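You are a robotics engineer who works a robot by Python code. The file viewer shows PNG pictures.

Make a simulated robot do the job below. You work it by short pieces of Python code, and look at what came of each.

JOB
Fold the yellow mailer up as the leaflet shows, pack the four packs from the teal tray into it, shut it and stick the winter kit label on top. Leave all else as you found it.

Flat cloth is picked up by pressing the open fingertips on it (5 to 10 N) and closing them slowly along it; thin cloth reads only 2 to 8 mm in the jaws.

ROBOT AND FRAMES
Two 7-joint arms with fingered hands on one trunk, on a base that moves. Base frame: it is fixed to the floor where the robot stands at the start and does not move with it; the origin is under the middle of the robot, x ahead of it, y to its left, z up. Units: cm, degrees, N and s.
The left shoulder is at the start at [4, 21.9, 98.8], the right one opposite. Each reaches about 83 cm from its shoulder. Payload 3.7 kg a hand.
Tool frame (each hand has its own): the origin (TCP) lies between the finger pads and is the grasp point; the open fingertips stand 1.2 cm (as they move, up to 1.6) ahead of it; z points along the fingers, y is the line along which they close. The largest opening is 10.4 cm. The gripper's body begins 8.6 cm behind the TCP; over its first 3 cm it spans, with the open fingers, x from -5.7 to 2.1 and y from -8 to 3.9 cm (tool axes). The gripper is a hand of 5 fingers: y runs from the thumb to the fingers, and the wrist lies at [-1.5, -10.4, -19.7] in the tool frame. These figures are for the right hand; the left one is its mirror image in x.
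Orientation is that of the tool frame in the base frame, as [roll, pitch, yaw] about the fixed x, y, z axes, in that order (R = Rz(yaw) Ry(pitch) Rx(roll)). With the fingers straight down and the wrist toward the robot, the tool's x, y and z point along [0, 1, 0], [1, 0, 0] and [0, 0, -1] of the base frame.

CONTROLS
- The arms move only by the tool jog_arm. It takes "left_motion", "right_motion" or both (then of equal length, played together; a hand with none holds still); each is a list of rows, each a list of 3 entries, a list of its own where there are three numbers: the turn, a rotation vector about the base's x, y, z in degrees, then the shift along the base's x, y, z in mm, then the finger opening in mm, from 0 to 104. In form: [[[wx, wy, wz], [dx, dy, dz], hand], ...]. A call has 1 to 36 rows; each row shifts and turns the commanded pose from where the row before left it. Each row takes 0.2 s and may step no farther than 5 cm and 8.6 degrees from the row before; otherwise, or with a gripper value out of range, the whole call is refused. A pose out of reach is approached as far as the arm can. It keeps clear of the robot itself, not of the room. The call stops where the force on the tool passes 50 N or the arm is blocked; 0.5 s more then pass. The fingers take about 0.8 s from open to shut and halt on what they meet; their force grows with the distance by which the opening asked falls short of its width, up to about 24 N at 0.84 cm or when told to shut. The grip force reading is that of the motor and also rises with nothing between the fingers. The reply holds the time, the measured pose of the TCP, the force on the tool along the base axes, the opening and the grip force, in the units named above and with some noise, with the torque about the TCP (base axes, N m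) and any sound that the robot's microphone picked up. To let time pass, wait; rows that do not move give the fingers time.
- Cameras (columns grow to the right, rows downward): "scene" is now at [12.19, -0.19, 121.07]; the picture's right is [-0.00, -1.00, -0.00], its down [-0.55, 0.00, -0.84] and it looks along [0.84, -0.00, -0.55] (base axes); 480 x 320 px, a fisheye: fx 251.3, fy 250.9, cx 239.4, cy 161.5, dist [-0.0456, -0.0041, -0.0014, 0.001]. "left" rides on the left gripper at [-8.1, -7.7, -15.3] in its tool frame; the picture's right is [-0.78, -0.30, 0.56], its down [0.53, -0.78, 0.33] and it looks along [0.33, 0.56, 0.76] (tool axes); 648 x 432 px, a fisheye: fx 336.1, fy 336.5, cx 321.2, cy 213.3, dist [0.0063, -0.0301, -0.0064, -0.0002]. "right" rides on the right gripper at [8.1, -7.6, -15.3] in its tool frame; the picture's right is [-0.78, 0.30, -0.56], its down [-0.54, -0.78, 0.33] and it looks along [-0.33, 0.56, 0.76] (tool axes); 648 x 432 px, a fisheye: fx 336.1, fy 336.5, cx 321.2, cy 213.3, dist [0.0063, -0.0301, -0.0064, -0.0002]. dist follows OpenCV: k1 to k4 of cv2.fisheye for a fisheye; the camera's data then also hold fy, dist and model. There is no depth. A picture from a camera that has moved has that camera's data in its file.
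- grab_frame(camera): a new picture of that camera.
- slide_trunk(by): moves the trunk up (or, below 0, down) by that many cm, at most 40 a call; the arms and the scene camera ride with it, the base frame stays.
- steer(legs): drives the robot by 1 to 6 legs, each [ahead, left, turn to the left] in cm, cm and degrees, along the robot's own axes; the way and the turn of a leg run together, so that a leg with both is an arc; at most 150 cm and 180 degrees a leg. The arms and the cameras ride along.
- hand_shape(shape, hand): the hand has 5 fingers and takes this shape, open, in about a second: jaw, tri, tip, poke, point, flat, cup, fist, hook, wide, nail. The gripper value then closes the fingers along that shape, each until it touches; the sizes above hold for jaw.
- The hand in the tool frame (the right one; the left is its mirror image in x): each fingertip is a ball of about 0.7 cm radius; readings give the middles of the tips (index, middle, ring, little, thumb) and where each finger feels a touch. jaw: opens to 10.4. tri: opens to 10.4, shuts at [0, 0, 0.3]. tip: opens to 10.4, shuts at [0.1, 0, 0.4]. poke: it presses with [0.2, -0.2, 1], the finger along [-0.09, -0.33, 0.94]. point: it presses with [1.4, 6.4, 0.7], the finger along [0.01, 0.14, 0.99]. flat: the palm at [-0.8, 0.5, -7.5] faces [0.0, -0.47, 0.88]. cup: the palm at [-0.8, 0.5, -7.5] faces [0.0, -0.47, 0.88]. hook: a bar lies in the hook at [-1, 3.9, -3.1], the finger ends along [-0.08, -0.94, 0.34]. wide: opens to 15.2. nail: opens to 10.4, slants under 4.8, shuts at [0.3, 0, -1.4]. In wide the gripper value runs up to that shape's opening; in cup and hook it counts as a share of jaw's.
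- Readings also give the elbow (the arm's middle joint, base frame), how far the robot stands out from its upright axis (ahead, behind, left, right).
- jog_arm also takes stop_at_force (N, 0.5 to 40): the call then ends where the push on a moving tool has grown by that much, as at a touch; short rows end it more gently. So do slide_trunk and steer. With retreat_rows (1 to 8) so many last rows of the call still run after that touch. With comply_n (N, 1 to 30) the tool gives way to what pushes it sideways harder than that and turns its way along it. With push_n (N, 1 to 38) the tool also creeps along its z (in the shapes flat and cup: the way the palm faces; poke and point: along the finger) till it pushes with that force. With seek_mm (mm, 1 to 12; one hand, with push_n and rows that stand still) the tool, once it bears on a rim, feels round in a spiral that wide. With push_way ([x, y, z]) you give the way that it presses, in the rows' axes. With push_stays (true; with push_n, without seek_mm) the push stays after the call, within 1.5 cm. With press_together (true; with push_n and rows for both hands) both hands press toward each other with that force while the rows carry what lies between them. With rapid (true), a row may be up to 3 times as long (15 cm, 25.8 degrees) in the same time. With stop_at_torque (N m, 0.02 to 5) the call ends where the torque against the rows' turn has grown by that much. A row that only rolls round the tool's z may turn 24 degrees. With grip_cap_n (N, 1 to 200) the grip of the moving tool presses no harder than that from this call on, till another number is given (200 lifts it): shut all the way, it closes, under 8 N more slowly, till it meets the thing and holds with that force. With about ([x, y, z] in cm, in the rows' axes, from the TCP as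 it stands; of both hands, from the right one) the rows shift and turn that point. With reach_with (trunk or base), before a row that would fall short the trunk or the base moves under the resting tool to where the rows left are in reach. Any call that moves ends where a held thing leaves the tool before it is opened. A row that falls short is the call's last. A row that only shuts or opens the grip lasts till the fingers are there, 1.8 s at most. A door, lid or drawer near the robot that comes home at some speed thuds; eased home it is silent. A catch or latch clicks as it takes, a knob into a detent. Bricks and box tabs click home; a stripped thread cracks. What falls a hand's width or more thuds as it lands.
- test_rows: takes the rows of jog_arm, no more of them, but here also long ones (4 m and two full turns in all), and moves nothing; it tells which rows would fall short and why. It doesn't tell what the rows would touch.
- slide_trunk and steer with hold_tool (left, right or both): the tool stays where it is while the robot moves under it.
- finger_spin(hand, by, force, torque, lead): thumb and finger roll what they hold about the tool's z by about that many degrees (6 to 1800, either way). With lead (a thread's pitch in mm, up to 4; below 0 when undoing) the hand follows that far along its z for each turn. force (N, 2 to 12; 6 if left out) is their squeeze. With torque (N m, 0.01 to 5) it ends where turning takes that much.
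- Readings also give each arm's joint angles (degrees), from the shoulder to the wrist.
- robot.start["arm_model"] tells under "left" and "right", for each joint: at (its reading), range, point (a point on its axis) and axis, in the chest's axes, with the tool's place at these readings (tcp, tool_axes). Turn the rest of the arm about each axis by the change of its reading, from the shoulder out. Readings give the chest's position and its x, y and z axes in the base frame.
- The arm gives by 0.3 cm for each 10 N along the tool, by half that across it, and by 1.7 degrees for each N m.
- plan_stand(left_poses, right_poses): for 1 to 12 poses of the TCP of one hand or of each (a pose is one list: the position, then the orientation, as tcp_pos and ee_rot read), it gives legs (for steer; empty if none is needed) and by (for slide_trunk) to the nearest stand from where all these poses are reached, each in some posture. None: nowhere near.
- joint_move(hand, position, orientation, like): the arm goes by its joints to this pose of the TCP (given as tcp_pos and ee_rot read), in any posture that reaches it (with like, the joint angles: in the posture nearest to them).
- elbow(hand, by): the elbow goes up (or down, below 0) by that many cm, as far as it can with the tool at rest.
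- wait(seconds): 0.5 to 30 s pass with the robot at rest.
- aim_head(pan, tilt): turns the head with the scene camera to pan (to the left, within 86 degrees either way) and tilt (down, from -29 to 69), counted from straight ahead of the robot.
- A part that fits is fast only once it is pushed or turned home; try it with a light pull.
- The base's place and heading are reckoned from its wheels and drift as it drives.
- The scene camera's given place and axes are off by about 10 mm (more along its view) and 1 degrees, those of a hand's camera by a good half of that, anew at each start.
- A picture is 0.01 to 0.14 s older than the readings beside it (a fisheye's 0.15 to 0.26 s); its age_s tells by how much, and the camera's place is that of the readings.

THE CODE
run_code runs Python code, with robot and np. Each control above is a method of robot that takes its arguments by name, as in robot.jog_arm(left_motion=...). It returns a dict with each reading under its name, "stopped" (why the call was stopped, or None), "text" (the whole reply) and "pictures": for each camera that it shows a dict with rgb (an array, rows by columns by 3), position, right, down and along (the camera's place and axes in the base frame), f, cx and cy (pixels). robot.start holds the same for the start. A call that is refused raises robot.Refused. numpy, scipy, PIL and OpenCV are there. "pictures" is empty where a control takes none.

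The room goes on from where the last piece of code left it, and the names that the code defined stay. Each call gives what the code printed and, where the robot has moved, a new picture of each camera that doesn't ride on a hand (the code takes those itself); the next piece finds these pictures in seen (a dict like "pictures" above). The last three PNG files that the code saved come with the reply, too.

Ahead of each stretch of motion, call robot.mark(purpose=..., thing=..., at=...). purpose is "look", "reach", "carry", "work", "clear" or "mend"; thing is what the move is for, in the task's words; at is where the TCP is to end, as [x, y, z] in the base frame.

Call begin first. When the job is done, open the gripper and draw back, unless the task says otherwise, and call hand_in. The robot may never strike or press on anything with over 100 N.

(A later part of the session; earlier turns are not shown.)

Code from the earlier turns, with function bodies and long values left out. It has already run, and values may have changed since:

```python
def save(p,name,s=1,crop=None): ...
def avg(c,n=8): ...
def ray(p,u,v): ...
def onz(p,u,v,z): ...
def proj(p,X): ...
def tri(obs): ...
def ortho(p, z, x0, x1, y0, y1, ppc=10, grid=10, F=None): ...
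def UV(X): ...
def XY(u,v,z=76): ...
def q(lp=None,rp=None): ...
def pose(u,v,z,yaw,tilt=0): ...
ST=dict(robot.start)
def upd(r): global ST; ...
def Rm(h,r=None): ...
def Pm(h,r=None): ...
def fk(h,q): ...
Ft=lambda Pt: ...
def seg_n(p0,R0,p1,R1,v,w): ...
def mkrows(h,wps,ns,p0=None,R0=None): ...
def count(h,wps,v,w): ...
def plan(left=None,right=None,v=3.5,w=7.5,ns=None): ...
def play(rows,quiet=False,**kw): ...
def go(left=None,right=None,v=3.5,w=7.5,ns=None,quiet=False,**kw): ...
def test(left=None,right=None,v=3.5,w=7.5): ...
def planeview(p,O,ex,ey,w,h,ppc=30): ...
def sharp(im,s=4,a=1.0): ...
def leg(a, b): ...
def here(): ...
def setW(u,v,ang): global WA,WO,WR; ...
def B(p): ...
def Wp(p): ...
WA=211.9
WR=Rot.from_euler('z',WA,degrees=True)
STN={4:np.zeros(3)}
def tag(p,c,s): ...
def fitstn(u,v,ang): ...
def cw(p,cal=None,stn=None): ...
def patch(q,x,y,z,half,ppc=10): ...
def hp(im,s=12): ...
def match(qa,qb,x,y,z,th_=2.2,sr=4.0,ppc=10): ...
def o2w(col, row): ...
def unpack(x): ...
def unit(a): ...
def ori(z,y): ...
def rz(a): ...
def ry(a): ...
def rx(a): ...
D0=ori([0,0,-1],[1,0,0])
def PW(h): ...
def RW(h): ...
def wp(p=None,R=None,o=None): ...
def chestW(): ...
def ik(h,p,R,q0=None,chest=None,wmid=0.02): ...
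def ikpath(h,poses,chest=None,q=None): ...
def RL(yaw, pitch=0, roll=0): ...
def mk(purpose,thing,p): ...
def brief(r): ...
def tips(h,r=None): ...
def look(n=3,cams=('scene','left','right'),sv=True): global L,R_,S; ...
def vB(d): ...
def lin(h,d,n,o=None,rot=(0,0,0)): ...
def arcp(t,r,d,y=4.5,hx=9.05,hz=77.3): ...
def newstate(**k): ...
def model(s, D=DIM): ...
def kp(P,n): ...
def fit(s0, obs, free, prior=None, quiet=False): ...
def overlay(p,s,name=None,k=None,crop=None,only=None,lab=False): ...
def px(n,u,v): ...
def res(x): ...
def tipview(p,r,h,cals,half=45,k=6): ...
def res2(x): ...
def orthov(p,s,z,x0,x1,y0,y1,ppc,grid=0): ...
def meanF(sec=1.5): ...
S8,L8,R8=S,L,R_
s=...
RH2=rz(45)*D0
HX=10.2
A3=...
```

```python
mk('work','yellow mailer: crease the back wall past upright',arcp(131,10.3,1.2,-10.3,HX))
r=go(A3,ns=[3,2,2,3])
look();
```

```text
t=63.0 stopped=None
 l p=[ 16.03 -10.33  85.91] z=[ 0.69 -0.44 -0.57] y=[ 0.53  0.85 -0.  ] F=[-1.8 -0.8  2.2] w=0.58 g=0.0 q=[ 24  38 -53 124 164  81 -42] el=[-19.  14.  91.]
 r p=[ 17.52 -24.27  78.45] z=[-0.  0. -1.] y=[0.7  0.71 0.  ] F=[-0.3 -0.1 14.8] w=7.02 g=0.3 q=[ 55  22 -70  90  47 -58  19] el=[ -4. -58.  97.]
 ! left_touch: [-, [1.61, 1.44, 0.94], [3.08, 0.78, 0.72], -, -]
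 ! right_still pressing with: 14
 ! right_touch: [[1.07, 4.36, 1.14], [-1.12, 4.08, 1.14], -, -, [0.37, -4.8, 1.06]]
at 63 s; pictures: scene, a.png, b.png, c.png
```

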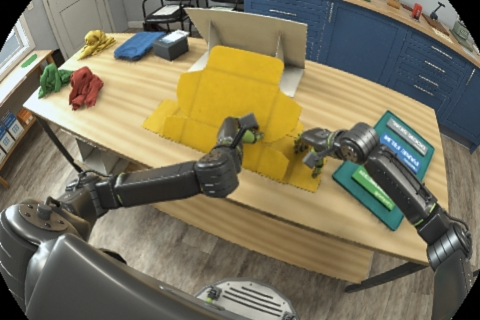

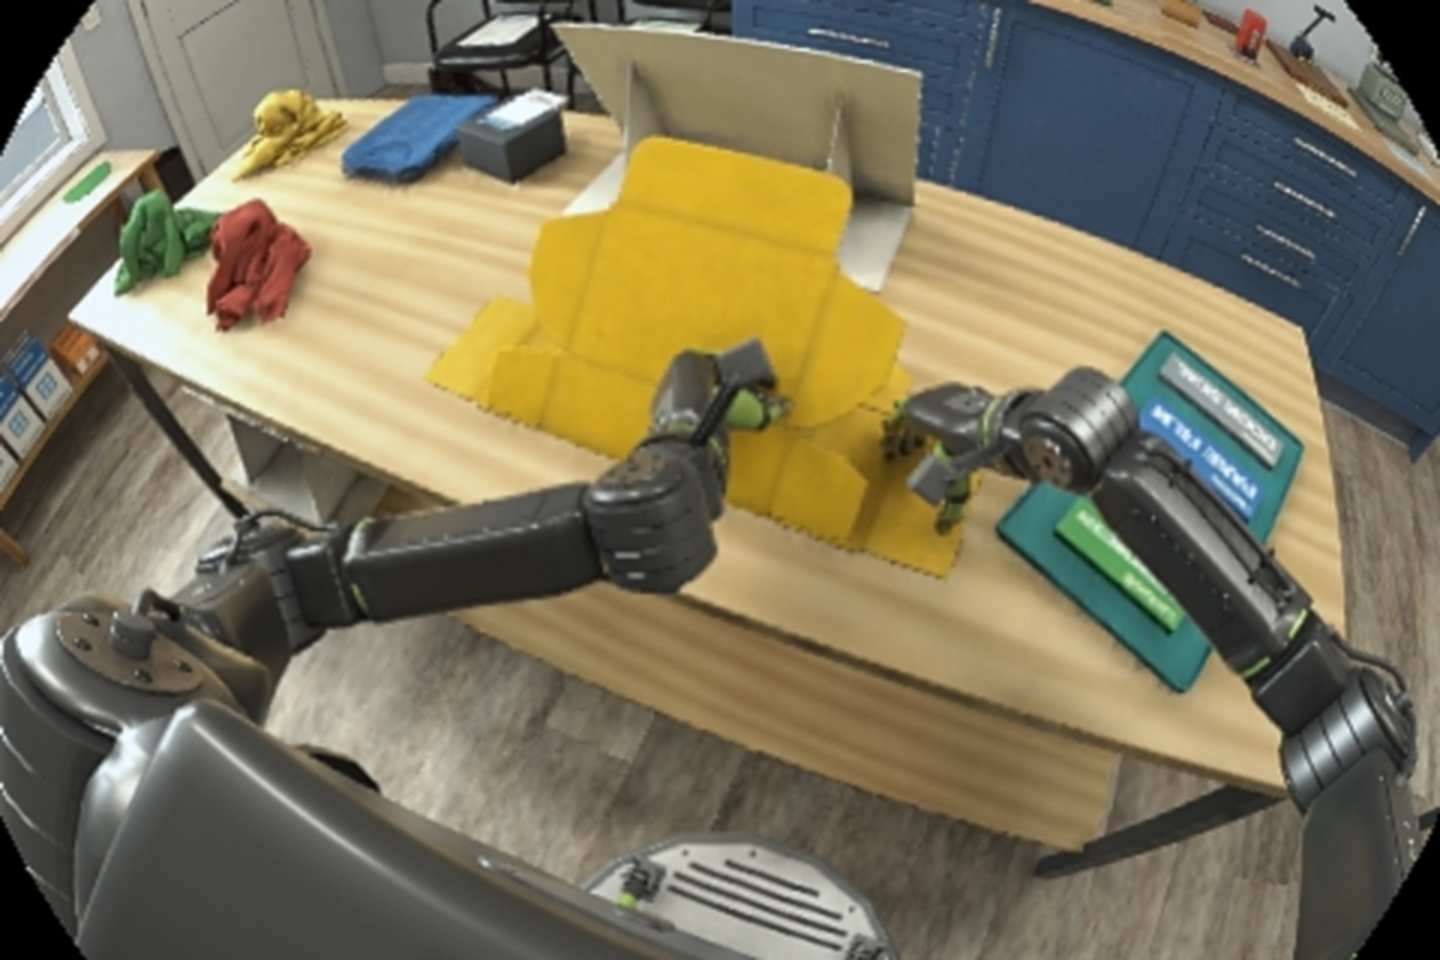

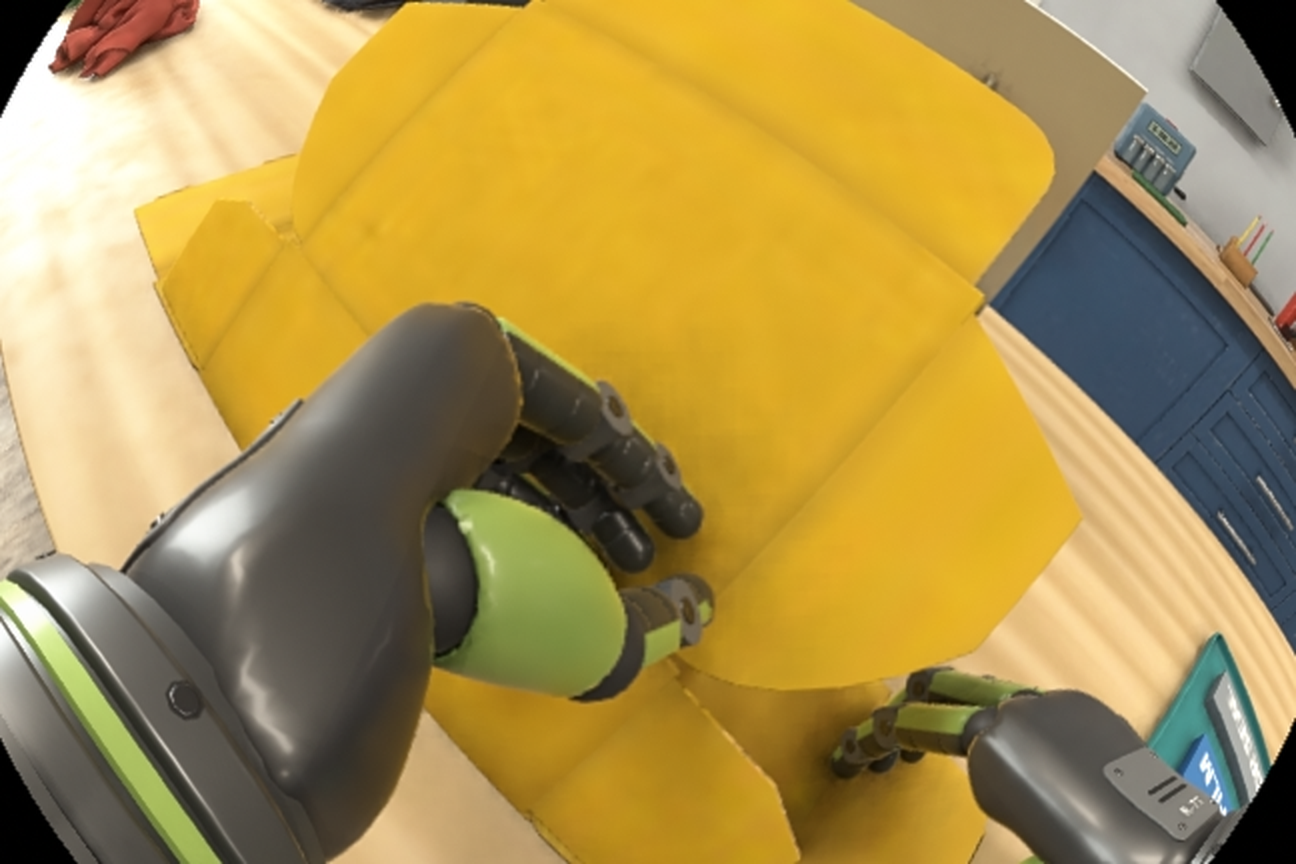

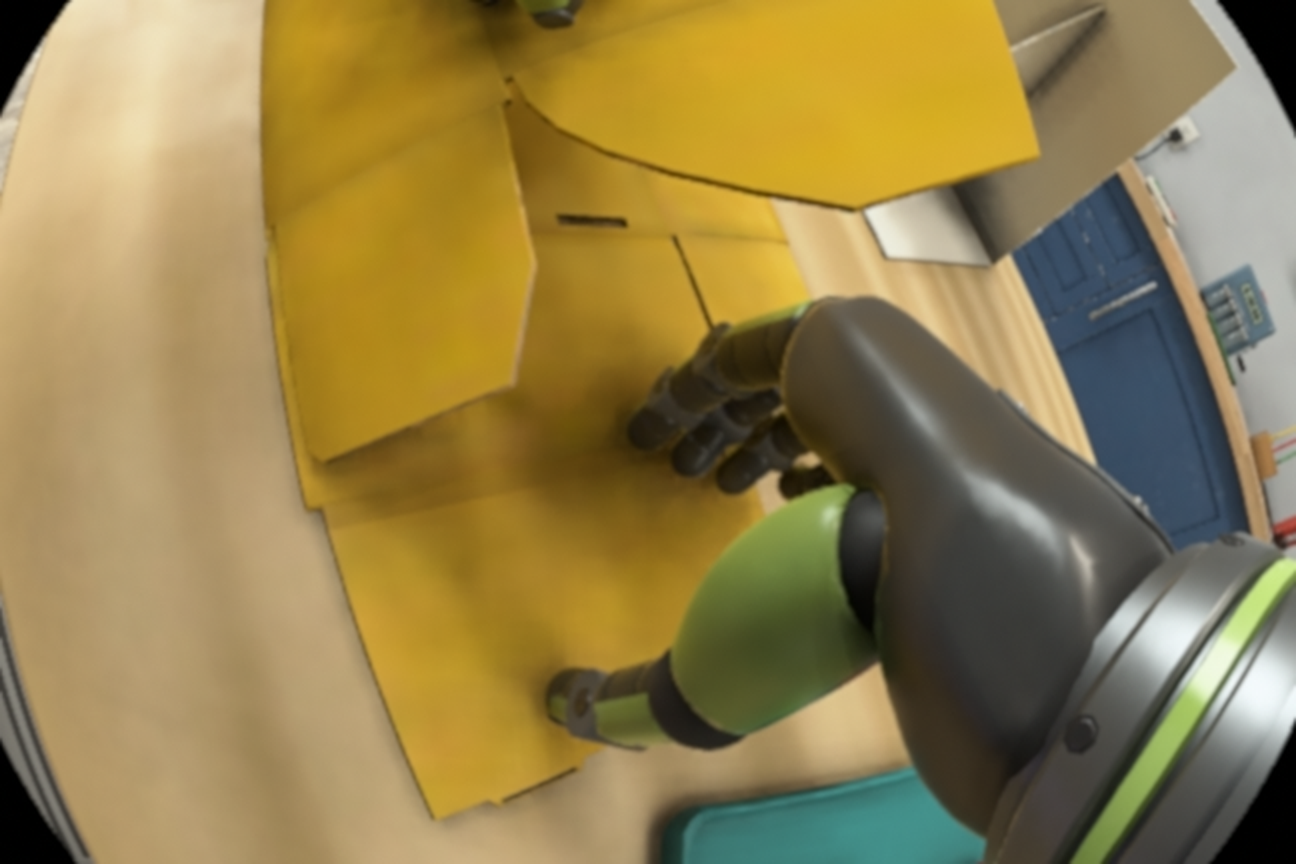

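```python
S9,L9,R9=S,L,R_
s=fit(dict(s,back=130,lid=3),[(R9,'sLF1',558,219),(R9,'sLF0',626,223),(R9,('soL',2),306,507),(R9,('siL',2),435,819),(R9,('eBL',2),517,386),(R9,('eBL',3),534,265),(R9,('dL',4),858,208),(R9,('dL',5),1039,157),
 (L9,('lid',1),985,296),(L9,('dL',5),1082,519),(L9,('dL',4),977,648),(L9,('siR',2),135,210),(L9,('eBR',2),217,200),(L9,('dR',4),335,78),(L9,('dR',5),405,4),(S9,('siR',2),426,379),(S9,('siL',2),947,575)],['x','y','yaw','back','lid'])
def sweep(h,sg,y0,ch,start=0,tilt=0):
    poses=[]
    for a in np.arange(0,181,30):
        f=a/180; c=np.array([17.8*(1-f)+8*f,-1+6*f]); ang=np.radians(180+sg*a)
        p=np.array([c[0]+7.6*np.cos(ang),c[1]+7.6*np.sin(ang),105.5])
        poses.append((p,rz(start+sg*a)*ry(tilt)*D0))
    print(h,sg,y0,ch,start,tilt)
    q=np.array([65,41,-38,127,55,-100,57.])
    ikpath(h,poses,(np.array([-32,y0,ch]),np.eye(3)),q)
sweep('right',1,5,113.7); sweep('right',1,5,122); sweep('left',-1,5,122); sweep('right',-1,5,122,180); sweep('right',1,5,122,0,18)
```

```text
{'x': 18.3, 'y': -1.3, 'yaw': 87.8, 'back': 131.7, 'lid': 4.4}
res [0.3 0.4 0.7 0.6 0.9 0.2 1.4 0.7 0.3 1.5 0.3 0.7 0.4 0.4 2.3 0.7 1.5]
right 1 5 113.7 0 0
[ 10.2  -1.  105.5] [113.  32. -91. 122.  76. -89.  90.] err 0.00 elbow [ -2. -32. 125.] wrist [ -0.  -2. 125.]
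[  9.6  -3.8 105.5] [107.  47. -85. 124.  81. -74.  52.] err 0.00 elbow [ -6. -38. 121.] wrist [  1. -10. 125.]
[ 10.7  -5.6 105.5] [ 96.  50. -75. 114.  98. -70.   6.] err 0.00 elbow [ -7. -40. 117.] wrist [  7. -15. 125.]
[ 12.9  -5.6 105.5] [ 91.  43. -70.  96. 114. -80. -34.] err 0.00 elbow [ -3. -37. 115.] wrist [ 14. -16. 125.]
[ 15.1  -3.6 105.5] [ 95.  29. -76.  74. 125. -95. -68.] err 0.00 elbow [  1. -30. 117.] wrist [ 22. -12. 125.]
[ 16.2   0.2 105.5] [ 100.   11.  -86.   51.  132. -110.  -99.] err 0.00 elbow [  3. -21. 120.] wrist [ 26.  -4. 125.]
[ 15.6   5.  105.5] [ 115.  -10. -132.   37.  164. -115. -140.] err 0.74 elbow [  1. -10. 126.] wrist [ 25.   6. 125.]
right 1 5 122 0 0
[ 10.2  -1.  105.5] [100.  32. -93. 126.  61. -89.  95.] err 0.00 elbow [ -0. -32. 127.] wrist [ -0.  -2. 125.]
[  9.6  -3.8 105.5] [ 93.  48. -87. 128.  65. -70.  55.] err 0.00 elbow [ -5. -39. 123.] wrist [  1. -10. 125.]
[ 10.7  -5.6 105.5] [ 83.  52. -75. 118.  87. -63.   6.] err 0.00 elbow [ -7. -41. 120.] wrist [  7. -15. 125.]
[ 12.9  -5.6 105.5] [ 79.  44. -70.  99. 107. -74. -37.] err 0.00 elbow [ -4. -38. 118.] wrist [ 14. -16. 125.]
[ 15.1  -3.6 105.5] [ 85.  31. -76.  78. 119. -89. -71.] err 0.00 elbow [  0. -31. 120.] wrist [ 22. -12. 125.]
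[ 16.2   0.2 105.5] [  92.   13.  -86.   56.  125. -104. -101.] err 0.00 elbow [  3. -22. 123.] wrist [ 26.  -4. 125.]
[ 15.6   5.  105.5] [  97.   -5. -100.   38.  130. -115. -132.] err 0.01 elbow [  3. -12. 125.] wrist [ 26.   6. 125.]
left -1 5 122 0 0
[ 10.2  -1.  105.5] [103.   8. -96. 109.  65. -89. 103.] err 0.00 elbow [  3.  29. 129.] wrist [ -0.   1. 125.]
[  9.6   3.8 105.5] [ 98.  27. -92. 120.  63. -72.  69.] err 0.00 elbow [  1.  40. 126.] wrist [  1.  10. 125.]
[ 10.7   7.6 105.5] [ 87.  38. -81. 115.  80. -63.  18.] err 0.00 elbow [ -2.  45. 121.] wrist [  7.  17. 125.]
[ 12.9   9.6 105.5] [ 81.  35. -72.  98. 102. -72. -30.] err 0.00 elbow [ -1.  44. 118.] wrist [ 14.  20. 125.]
[ 15.1   9.6 105.5] [ 85.  25. -75.  76. 117. -87. -68.] err 0.00 elbow [  2.  39. 120.] wrist [ 22.  18. 125.]
[ 16.2   7.8 105.5] [  91.   10.  -85.   54.  125. -103. -100.] err 0.00 elbow [  4.  30. 123.] wrist [ 26.  12. 125.]
[ 15.6   5.  105.5] [  97.   -6. -101.   37.  130. -115. -132.] err 0.01 elbow [  3.  22. 126.] wrist [ 26.   3. 125.]
right -1 5 122 180 0
[ 10.2  -1.  105.5] [  94.   15.  -91.   72.  126. -110. -116.] err 0.00 elbow [  3. -23. 124.] wrist [ 21.   0. 125.]
[  9.6   3.8 105.5] [ 91.  17. -85.  77. 127. -94. -87.] err 0.00 elbow [  3. -24. 123.] wrist [ 19.  -0. 125.]
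[ 10.7   7.6 105.5] [ 85.  19. -77.  84. 115. -80. -57.] err 0.00 elbow [  2. -26. 120.] wrist [ 17.  -1. 125.]
[ 12.9   9.6 105.5] [ 84.  22. -75.  92.  98. -68. -23.] err 0.00 elbow [  2. -27. 119.] wrist [ 14.  -1. 125.]
[ 15.1   9.6 105.5] [ 85.  23. -78.  99.  77. -65.  17.] err 0.00 elbow [  2. -28. 120.] wrist [ 11.  -0. 125.]
[ 16.2   7.8 105.5] [ 91.  23. -86. 105.  62. -72.  56.] err 0.00 elbow [  2. -27. 123.] wrist [  8.   1. 125.]
[ 15.6   5.  105.5] [102.  19. -98. 108.  63. -83.  92.] err 0.00 elbow [  2. -25. 128.] wrist [  5.   4. 125.]
right 1 5 122 0 18
[ 10.2  -1.  105.5] [100.  30. -91. 112.  81. -87.  82.] err 0.00 elbow [ -0. -31. 127.] wrist [  6.  -2. 127.]
[  9.6  -3.8 105.5] [100.  38. -92. 114.  85. -78.  47.] err 0.00 elbow [ -2. -35. 127.] wrist [  7.  -7. 127.]
[ 10.7  -5.6 105.5] [ 96.  41. -87. 108.  94. -76.   8.] err 0.00 elbow [ -3. -36. 125.] wrist [ 10. -10. 127.]
[ 12.9  -5.6 105.5] [ 94.  36. -86.  97. 103. -80. -29.] err 0.00 elbow [ -1. -34. 124.] wrist [ 14.  -9. 127.]
[ 15.1  -3.6 105.5] [ 95.  27. -88.  85. 111. -86. -62.] err 0.00 elbow [  1. -30. 125.] wrist [ 18.  -6. 127.]
[ 16.2   0.2 105.5] [ 97.  16. -92.  73. 116. -93. -92.] err 0.00 elbow [  3. -24. 126.] wrist [ 20.  -0. 127.]
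[ 15.6   5.  105.5] [ 100.    6.  -96.   67.  117.  -99. -118.] err 0.00 elbow [  3. -18. 127.] wrist [ 19.   6. 127.]
at 63 s; pictures: none, as the robot has not moved
```

```python
mk('clear','yellow mailer: back wall',[3,-8,88])
r=go([wp(arcp(110,10.6,1.2,-10.3,HX),RL(-32,28)),wp(arcp(88,11,1.3,-10.3,HX),RL(-33,24)),wp([3,-7,89],RL(-35,30,-5))],ns=[2,2,2])
look();
```

```text
t=64.8 stopped=None
 l p=[ 5.46 -8.41 88.42] z=[ 0.74 -0.5  -0.46] y=[ 0.54  0.84 -0.04] F=[ 0.2 -0.  -0.1] w=0.68 g=0.0 q=[  7  51 -54 144 150  82 -31] el=[-26.  20.  93.]
 r p=[ 17.52 -24.25  78.44] z=[ 0.  0. -1.] y=[0.7  0.71 0.  ] F=[-0.5 -0.2 13.4] w=6.85 g=0.5 q=[ 55  22 -70  90  47 -58  19] el=[ -5. -58.  97.]
 ! left hand out of reach, approached as far as the arm can: row 6 (row 6: joint 4 at its end (1 is at the shoulder); short by 2.8 cm and 3.0 degrees)
 ! right_still pressing with: 14
 ! right_touch: [[1.03, 4.43, 1.09], [-1.07, 4.1, 1.06], -, -, [0.31, -4.74, 1.01]]
at 65 s; pictures: scene, a.png, b.png, c.png
```

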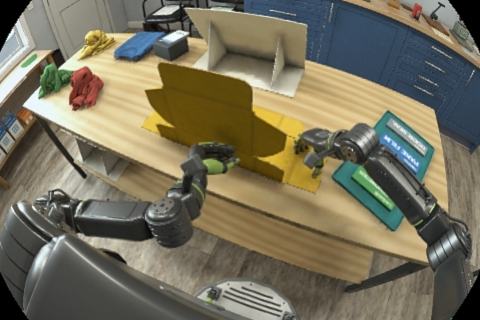

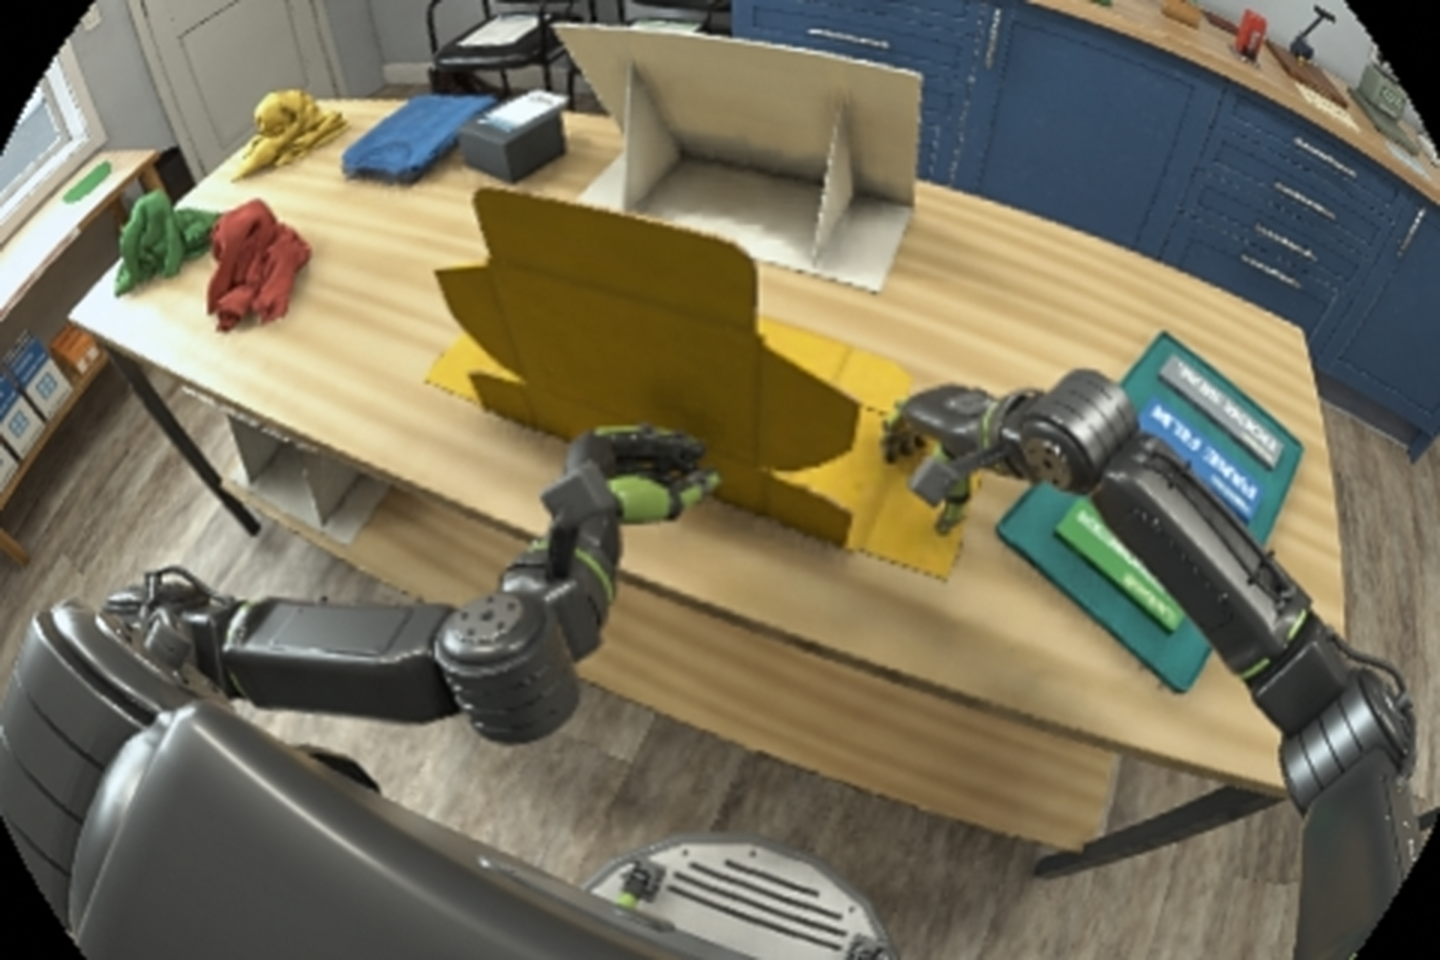

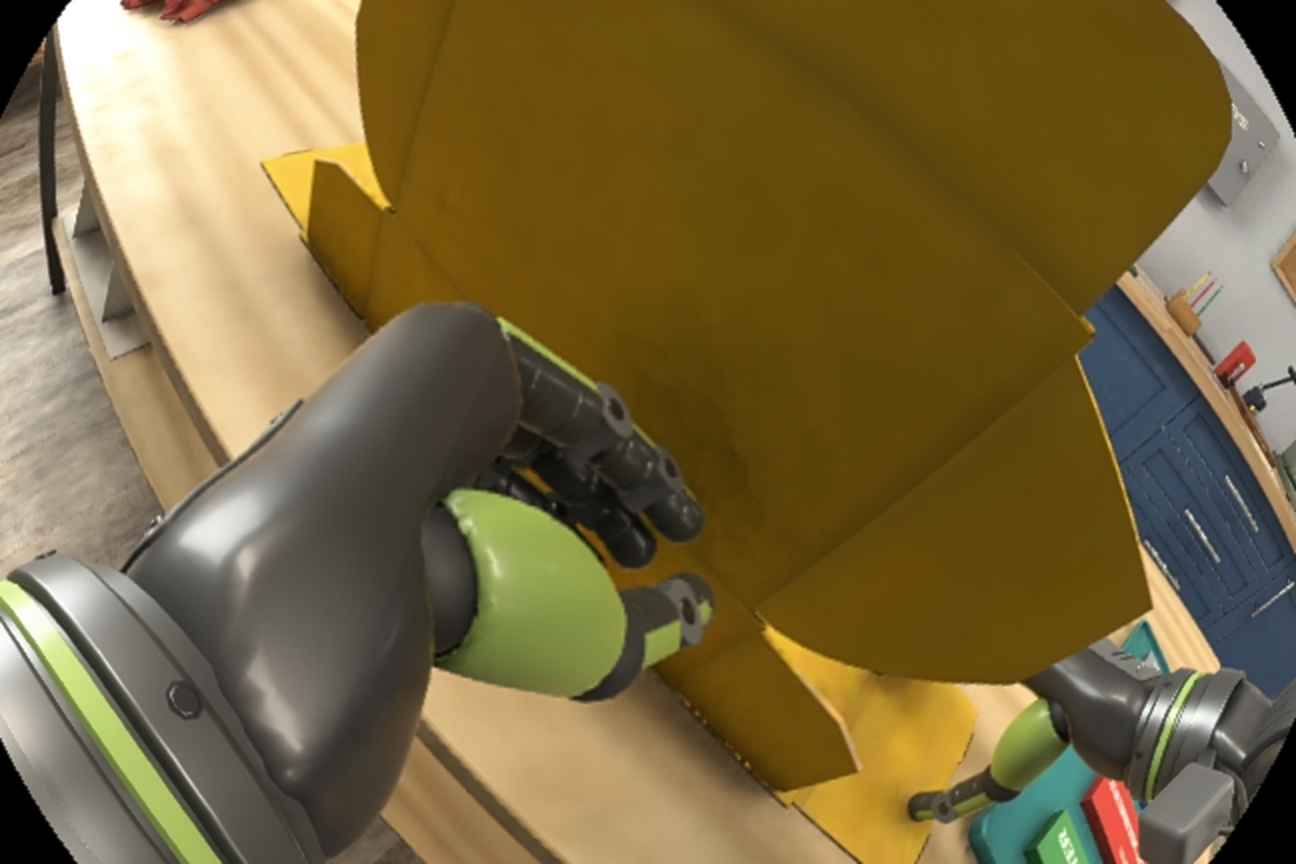

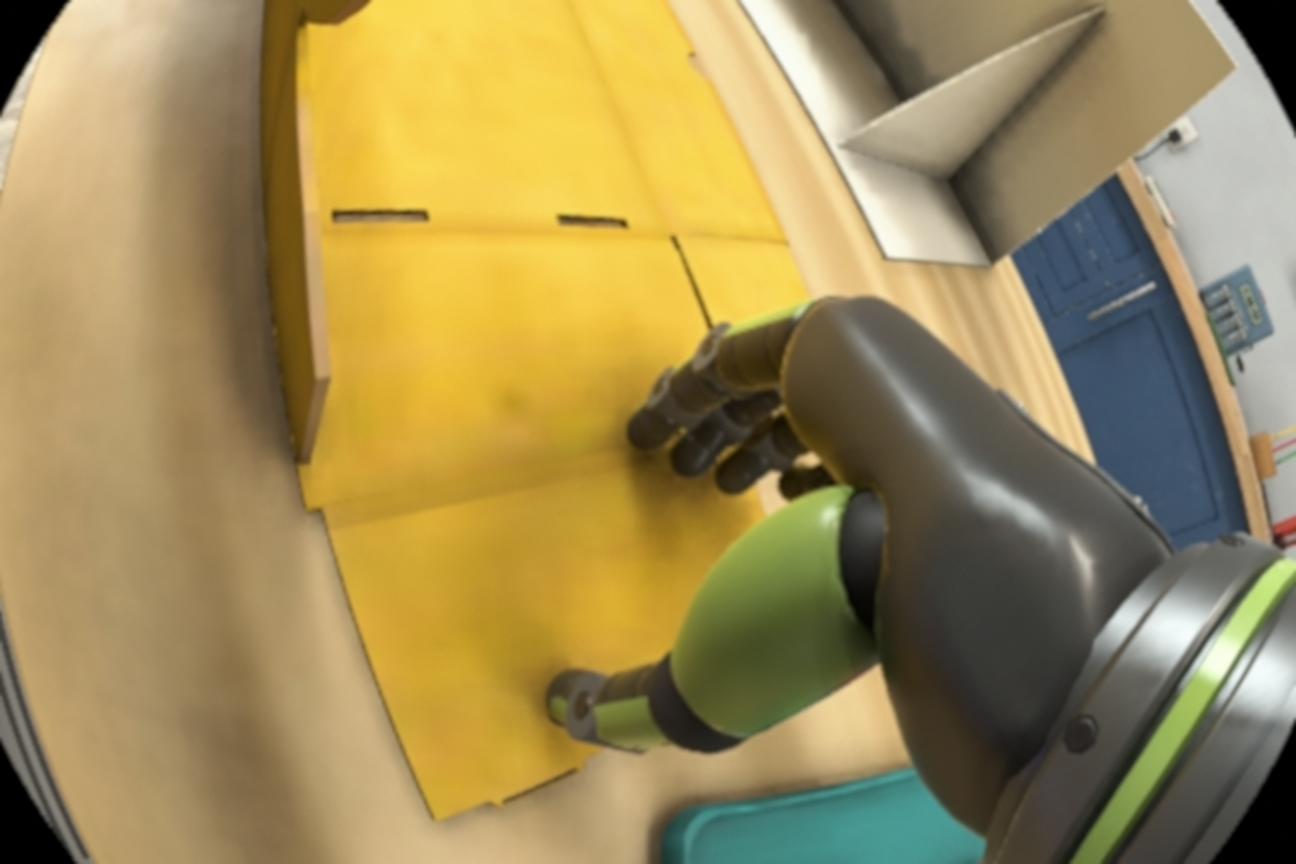

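```python
S10,L10,R10=S,L,R_
s=fit(dict(s,back=88,lid=2),[(R_,'sLF1',558,219),(R_,'sLF0',626,223),(R_,'sLB0',333,216),(R_,'sLB1',427,215),(R_,('soL',2),306,507),(R_,('siL',2),435,819),(R_,('eBL',2),323,377),(R_,('eBL',3),311,212),
 (L,('lid',1),1093,331),(L,('dL',5),1150,609),(L,('dL',4),1026,681),(L,('siR',2),261,162),(L,('eBR',2),317,159),(L,('eBL',2),858,770),(S,('siR',2),424,381),(S,('siL',2),947,575),(S,('dR',5),436,271),(S,('dL',5),859,402)],['x','y','yaw','back','lid'])
overlay(S,s,'a.png'); P_=model(s); print(P_['tuck'][4].round(1))
q=np.array(ST['right_joint angles'])
for ch,tl in ((113.7,0),(113.7,14),(121,0),(121,14)):
    print(ch,tl); ikpath('right',[([9,-1,z],rz(178)*ry(tl)*D0) for z in (111,105)],(np.array([-33,5,ch]),np.eye(3)),np.array([94,15,-91,72,126,-110,-116.]))
```

```text
{'x': 18.2, 'y': -1.3, 'yaw': 87.6, 'back': 85.6, 'lid': 1.9}
res [0.2 0.2 0.3 0.2 1.1 1.3 0.8 0.3 0.6 1.3 3.  1.1 0.7 1.4 0.6 2.1 0.8 1.1]
[[  8.9 -11.5 100. ]
 [  8.6 -11.4 105.7]
 [  8.6 -10.9 106.8]
 [  8.6  -9.8 107.3]
 [  9.4   7.9 107.3]
 [  9.4   9.  106.8]
 [  9.5   9.5 105.7]
 [  9.7   9.6 100. ]]
113.7 0
[  9  -1 111] [ 118.   11. -107.   63.  150. -115. -121.] err 0.01 elbow [ -1. -21. 128.] wrist [ 19.   0. 131.]
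[  9  -1 105] [ 107.   14.  -98.   69.  139. -112. -116.] err 0.00 elbow [  1. -23. 123.] wrist [ 19.   0. 125.]
113.7 14
[  9  -1 111] [ 116.   17.  -94.   77.  135. -109. -112.] err 0.00 elbow [ -1. -24. 127.] wrist [ 14.   0. 133.]
[  9  -1 105] [ 111.   19.  -96.   83.  131. -102. -111.] err 0.00 elbow [ -0. -25. 124.] wrist [ 14.   0. 127.]
121 0
[  9  -1 111] [ 105.   14.  -96.   70.  137. -111. -116.] err 0.00 elbow [  1. -23. 129.] wrist [ 19.   0. 131.]
[  9  -1 105] [  99.   15.  -97.   73.  132. -106. -117.] err 0.00 elbow [  2. -23. 126.] wrist [ 19.   0. 125.]
121 14
[  9  -1 111] [ 109.   19.  -95.   84.  129. -102. -111.] err 0.00 elbow [  0. -25. 131.] wrist [ 14.   0. 133.]
[  9  -1 105] [ 102.   20.  -97.   87.  123.  -96. -111.] err 0.00 elbow [  1. -26. 127.] wrist [ 14.   0. 127.]
at 65 s; pictures: a.png
```

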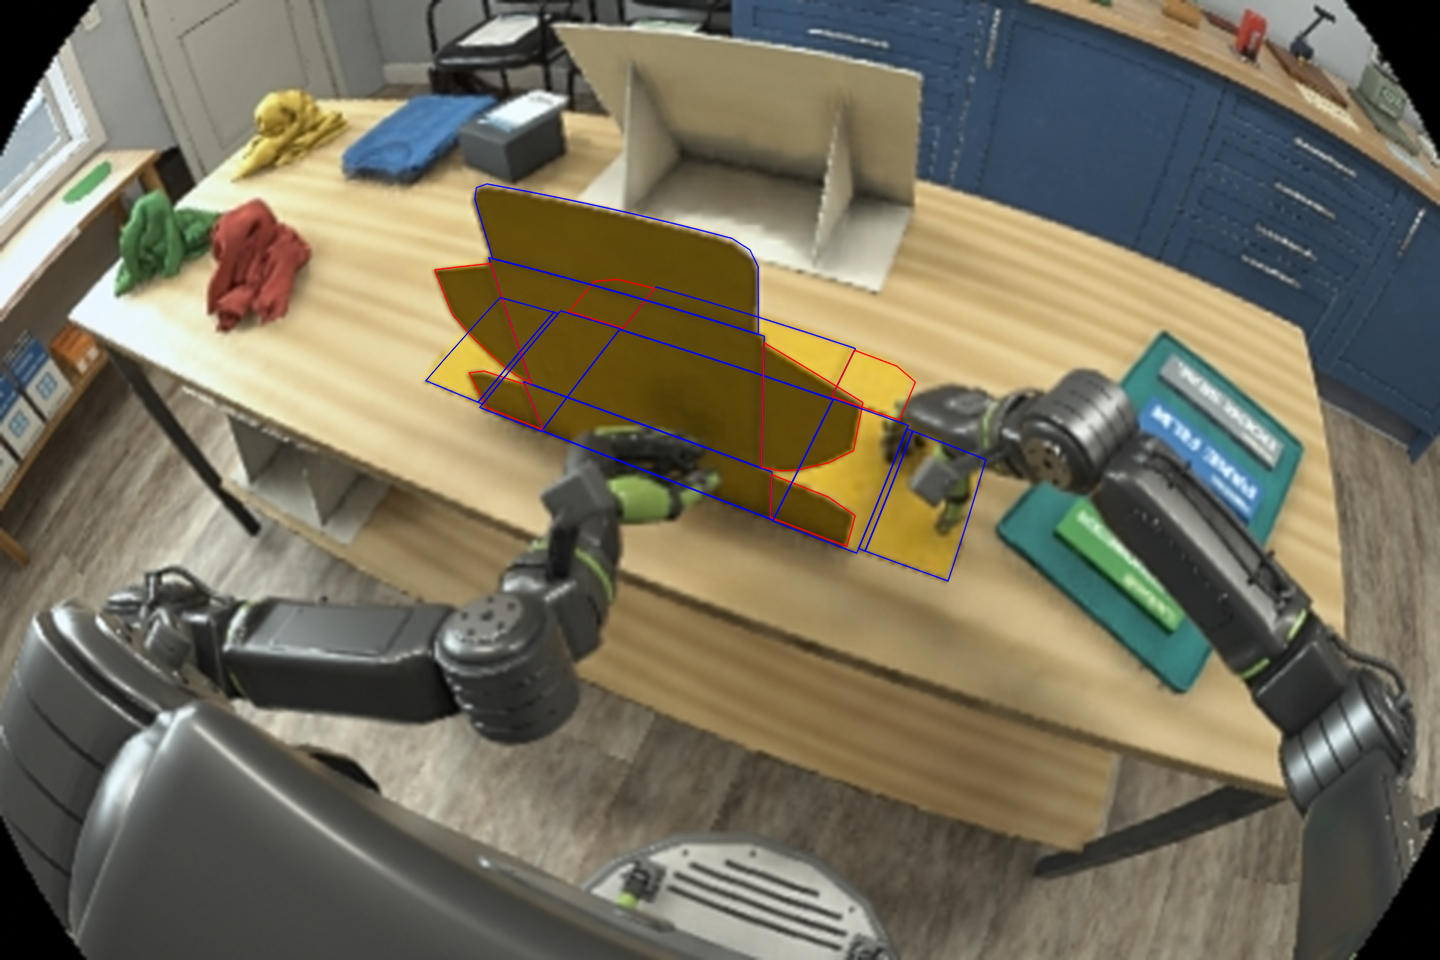

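```python
mk('reach','yellow mailer: tuck flap, to turn the blank round',[9,-1,111])
r=upd(robot.slide_trunk(by=7)); brief(r); print(r['stands out'])
RT=lambda yaw,tl=10: rz(yaw)*ry(tl)*D0
Rw=[wp([15,-30,97],RT(100,4),70),wp([9,-32,111],RT(177.6),70)]
test(right=Rw)
```

```text
t=66.2 stopped=None
 l p=[ 5.57 -8.55 95.34] z=[ 0.74 -0.49 -0.46] y=[ 0.54  0.84 -0.04] F=[0.5 0.5 0.1] w=0.68 g=0.1 q=[  7  51 -54 144 150  82 -31] el=[-26.  20. 100.]
 r p=[ 17.45 -24.32  84.44] z=[-0.  0. -1.] y=[0.7  0.71 0.  ] F=[-0.   0.1 -0.7] w=7.0 g=0.1 q=[ 54  23 -70  90  46 -58  19] el=[ -5. -58. 104.]
[58.4, 31.1, 52.9, 39.5]
every row is in reach
right fingertips at the last pose, as now bent (base frame): [[94.3, 36.3, 110.0], [95.1, 34.8, 110.0], [96.0, 33.5, 110.4], [97.1, 32.2, 111.6], [87.3, 31.7, 111.6]]
at 66 s; pictures: scene
```

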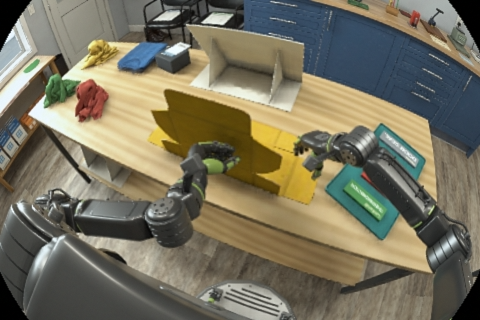

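```python
Rw=[wp([15,-30,97],RT(100,2),70),wp([9,-32,111],RT(177.6,5),70)]
r=go(right=Rw)
def baseW():
    x,y,h=ST['robot x, y, heading']; p=Wp([x,y,0]); return (p[0],p[1],(h-WA+180)%360-180)
print(baseW())
r=upd(robot.steer(legs=[leg(baseW(),(-33.2,5,0))])); brief(r); print(baseW())
upd(robot.aim_head(pan=0,tilt=58))
CUR=5; STN[5]=np.zeros(3)
look();
```

```text
t=70.5 stopped=None
 l p=[ 5.58 -8.53 95.37] z=[ 0.74 -0.49 -0.46] y=[ 0.54  0.84 -0.04] F=[-0.   0.1 -0.5] w=0.68 g=0.1 q=[  8  51 -54 144 150  83 -31] el=[-27.  20. 100.]
 r p=[  9.07 -31.91 111.37] z=[ 0.09 -0.01 -1.  ] y=[-1.    0.04 -0.09] F=[-0.5 -0.   0.2] w=7.0 g=0.0 q=[  99   17  -83   74  127 -115 -109] el=[  1. -55. 126.]
(np.float64(-33.630219497603775), np.float64(-26.025966746462682), 0.5)
t=73.2 stopped=None
 l p=[ 6.11 22.29 95.34] z=[ 0.73 -0.5  -0.46] y=[ 0.54  0.84 -0.04] F=[ 0.5 -0.2  1. ] w=0.68 g=0.0 q=[  8  51 -54 144 150  83 -31] el=[-26.  50. 100.]
 r p=[  9.33  -1.28 111.12] z=[ 0.09 -0.   -1.  ] y=[-1.    0.05 -0.09] F=[-0.4 -0.   0.3] w=7.0 g=0.1 q=[  99   17  -83   74  127 -115 -109] el=[  2. -24. 126.]
(np.float64(-33.176018244419005), np.float64(4.811319146131774), 0.6000000000000227)
at 74 s; pictures: scene, a.png, b.png, c.png
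```

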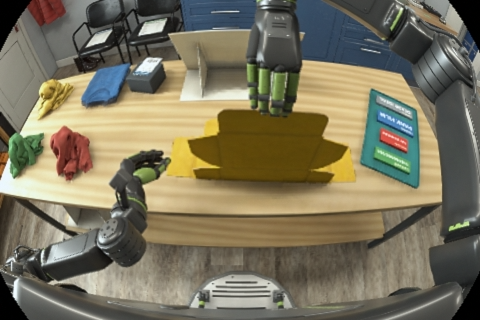

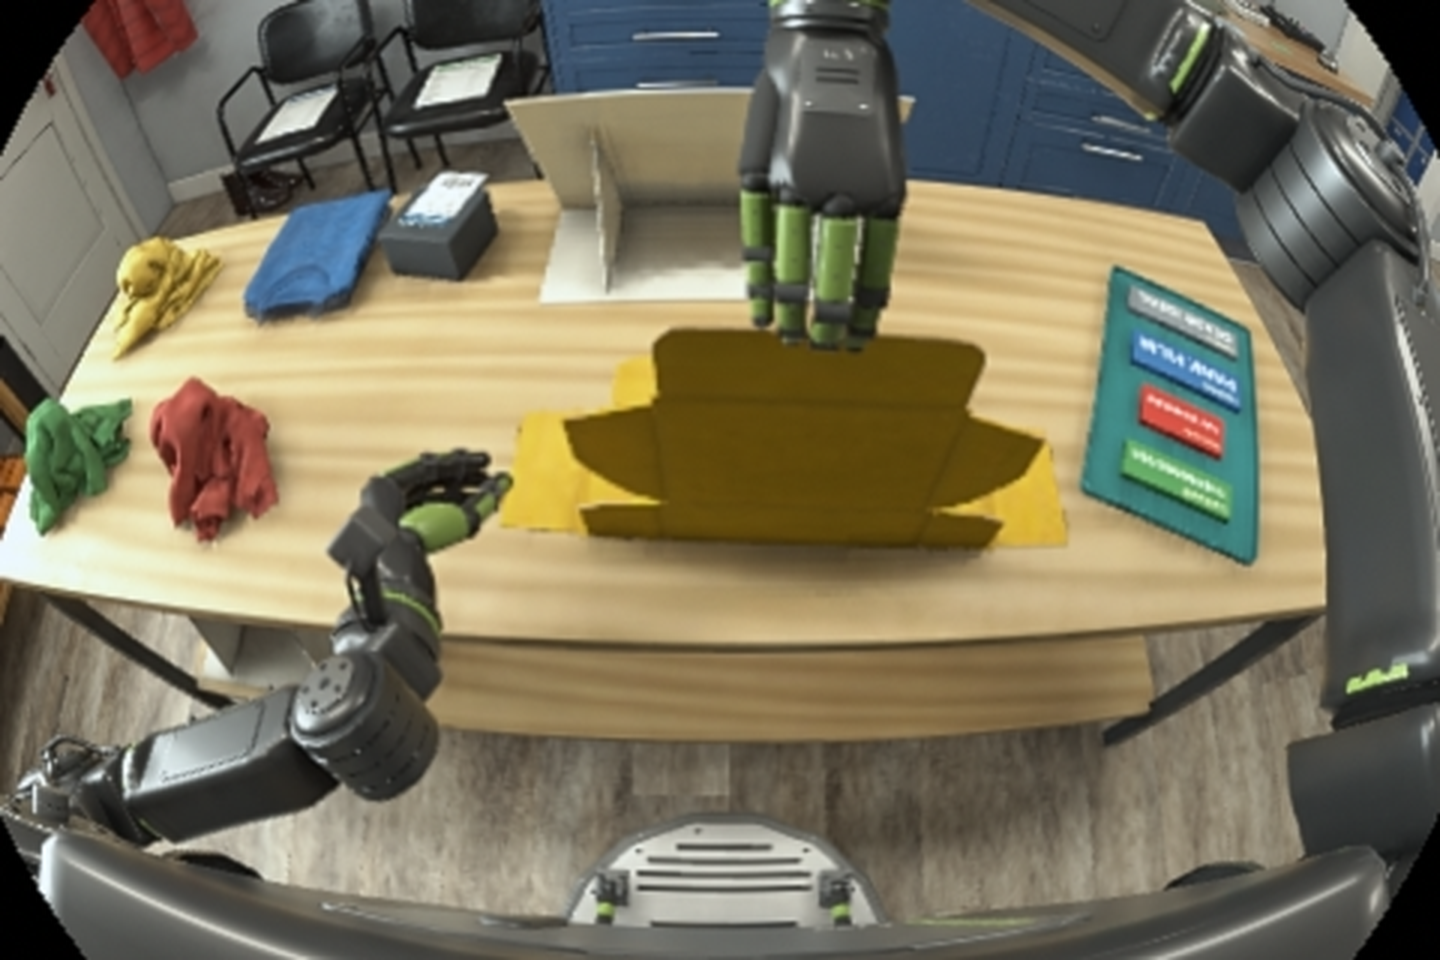

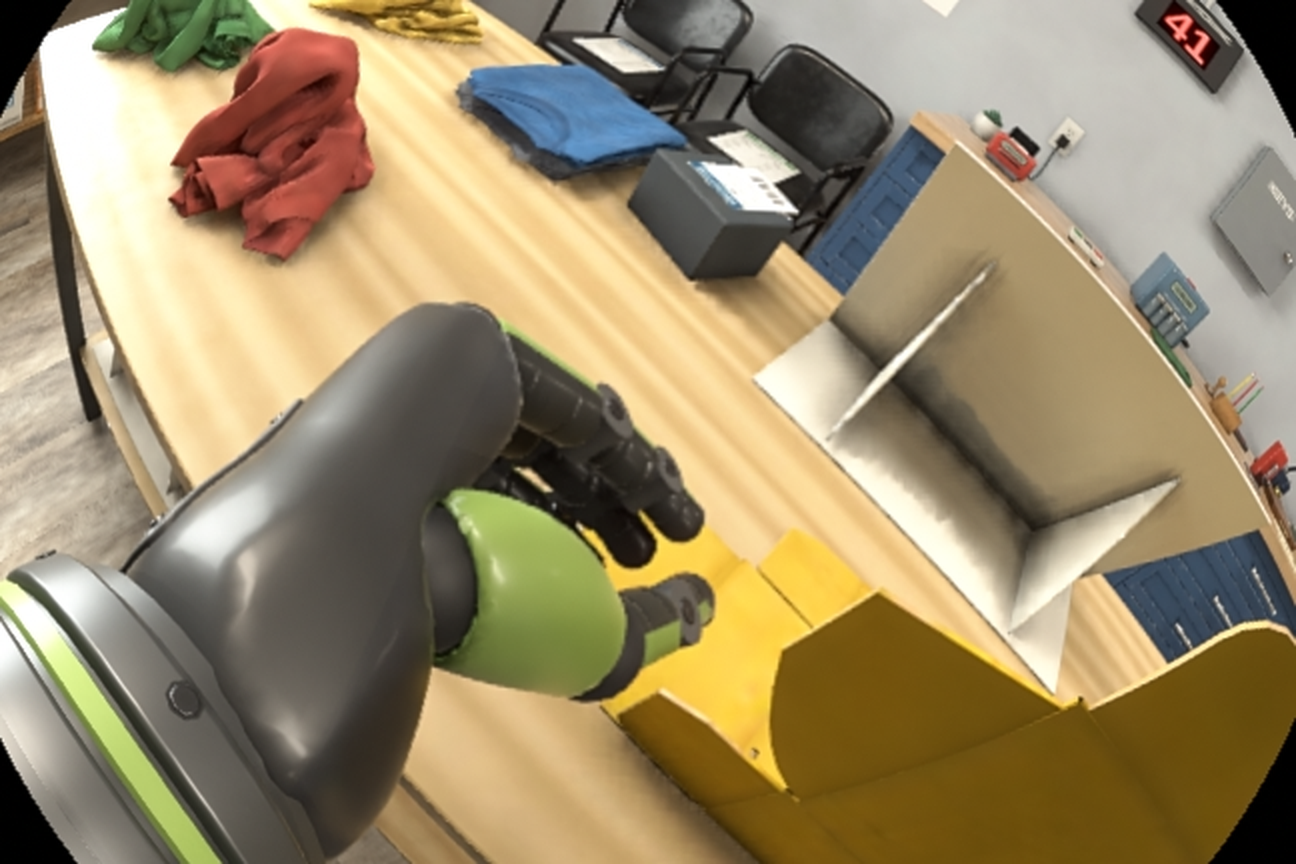

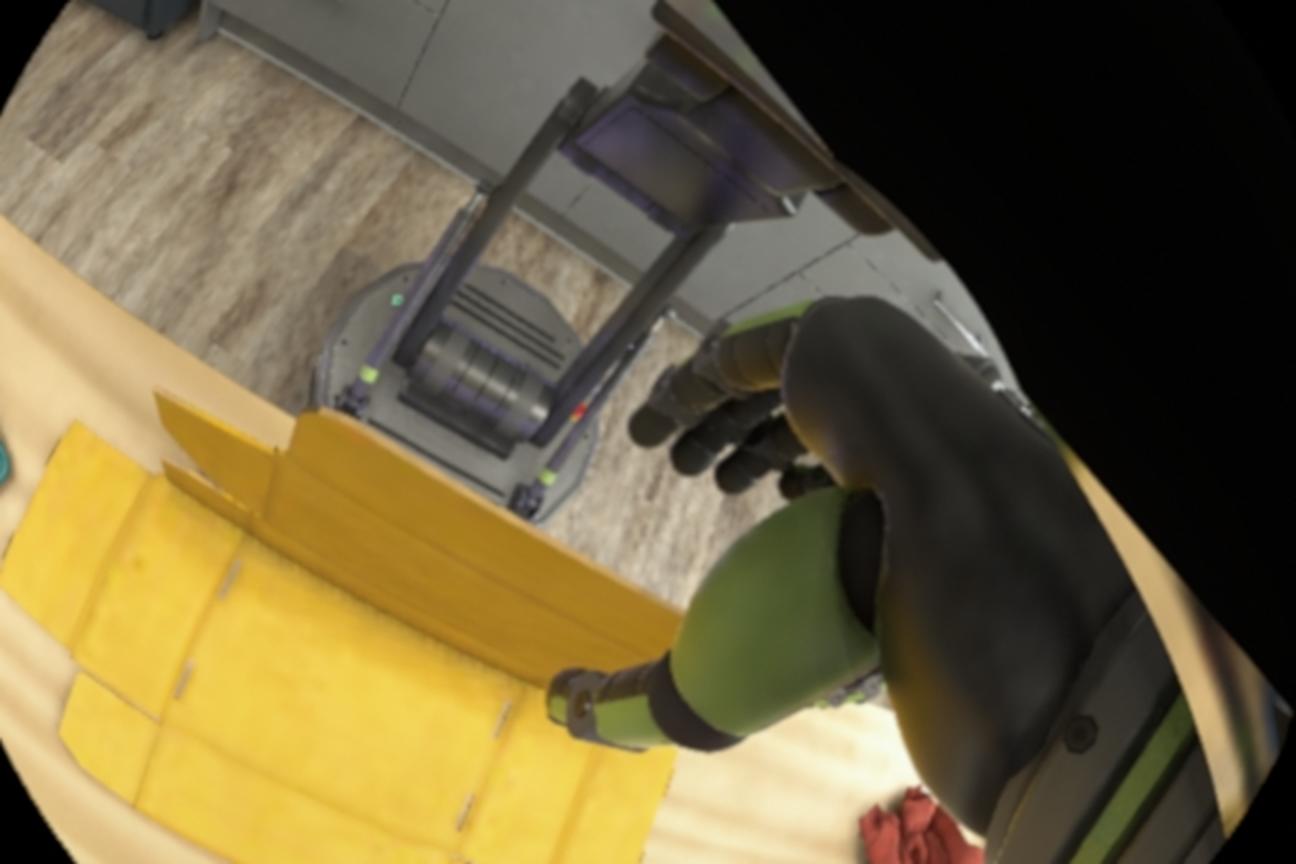

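```python
S11,L11,R11=S,L,R_
s=fit(s,[(R_,'sLB0',238,562),(R_,'sLB1',224,597),(R_,'sLF1',191,663),(R_,'sLF0',177,699),(R_,'sRB0',511,703),(R_,'sRB1',497,737),(R_,'sRF1',472,795),(R_,'sRF0',460,830),(R_,('siL',2),78,420),(R_,('dL',5),156,393),(R_,('lid',1),277,448),(R_,('eBL',2),165,462),
 (L,('lid',2),1081,701),(L,('dR',5),879,591),(L,('dR',4),783,652),(L,('eBR',2),663,690),(L,('soR',2),600,704),(S,('siR',2),501,526),(S,('siL',2),1067,544),(S,('dR',5),563,421),(S,('dL',5),1047,439)],['x','y','yaw','back','lid'])
print(model(s)['tuck'][4].round(1))
save(orthov(S,s,77.05,-15,75,-70,70,9,5),'a.png')
```

```text
{'x': 18.3, 'y': -1.1, 'yaw': 88.2, 'back': 85.8, 'lid': 0.7}
res [0.8 1.7 0.9 0.3 1.1 0.4 0.5 0.3 1.9 2.2 0.8 2.6 0.6 0.2 0.7 0.8 0.5 0.9
 1.5 1.3 1.9]
[[  8.9 -11.4 100. ]
 [  8.5 -11.3 105.7]
 [  8.5 -10.8 106.8]
 [  8.5  -9.7 107.3]
 [  9.1   8.1 107.3]
 [  9.1   9.2 106.8]
 [  9.2   9.7 105.7]
 [  9.6   9.7 100. ]]
at 74 s; pictures: a.png
```

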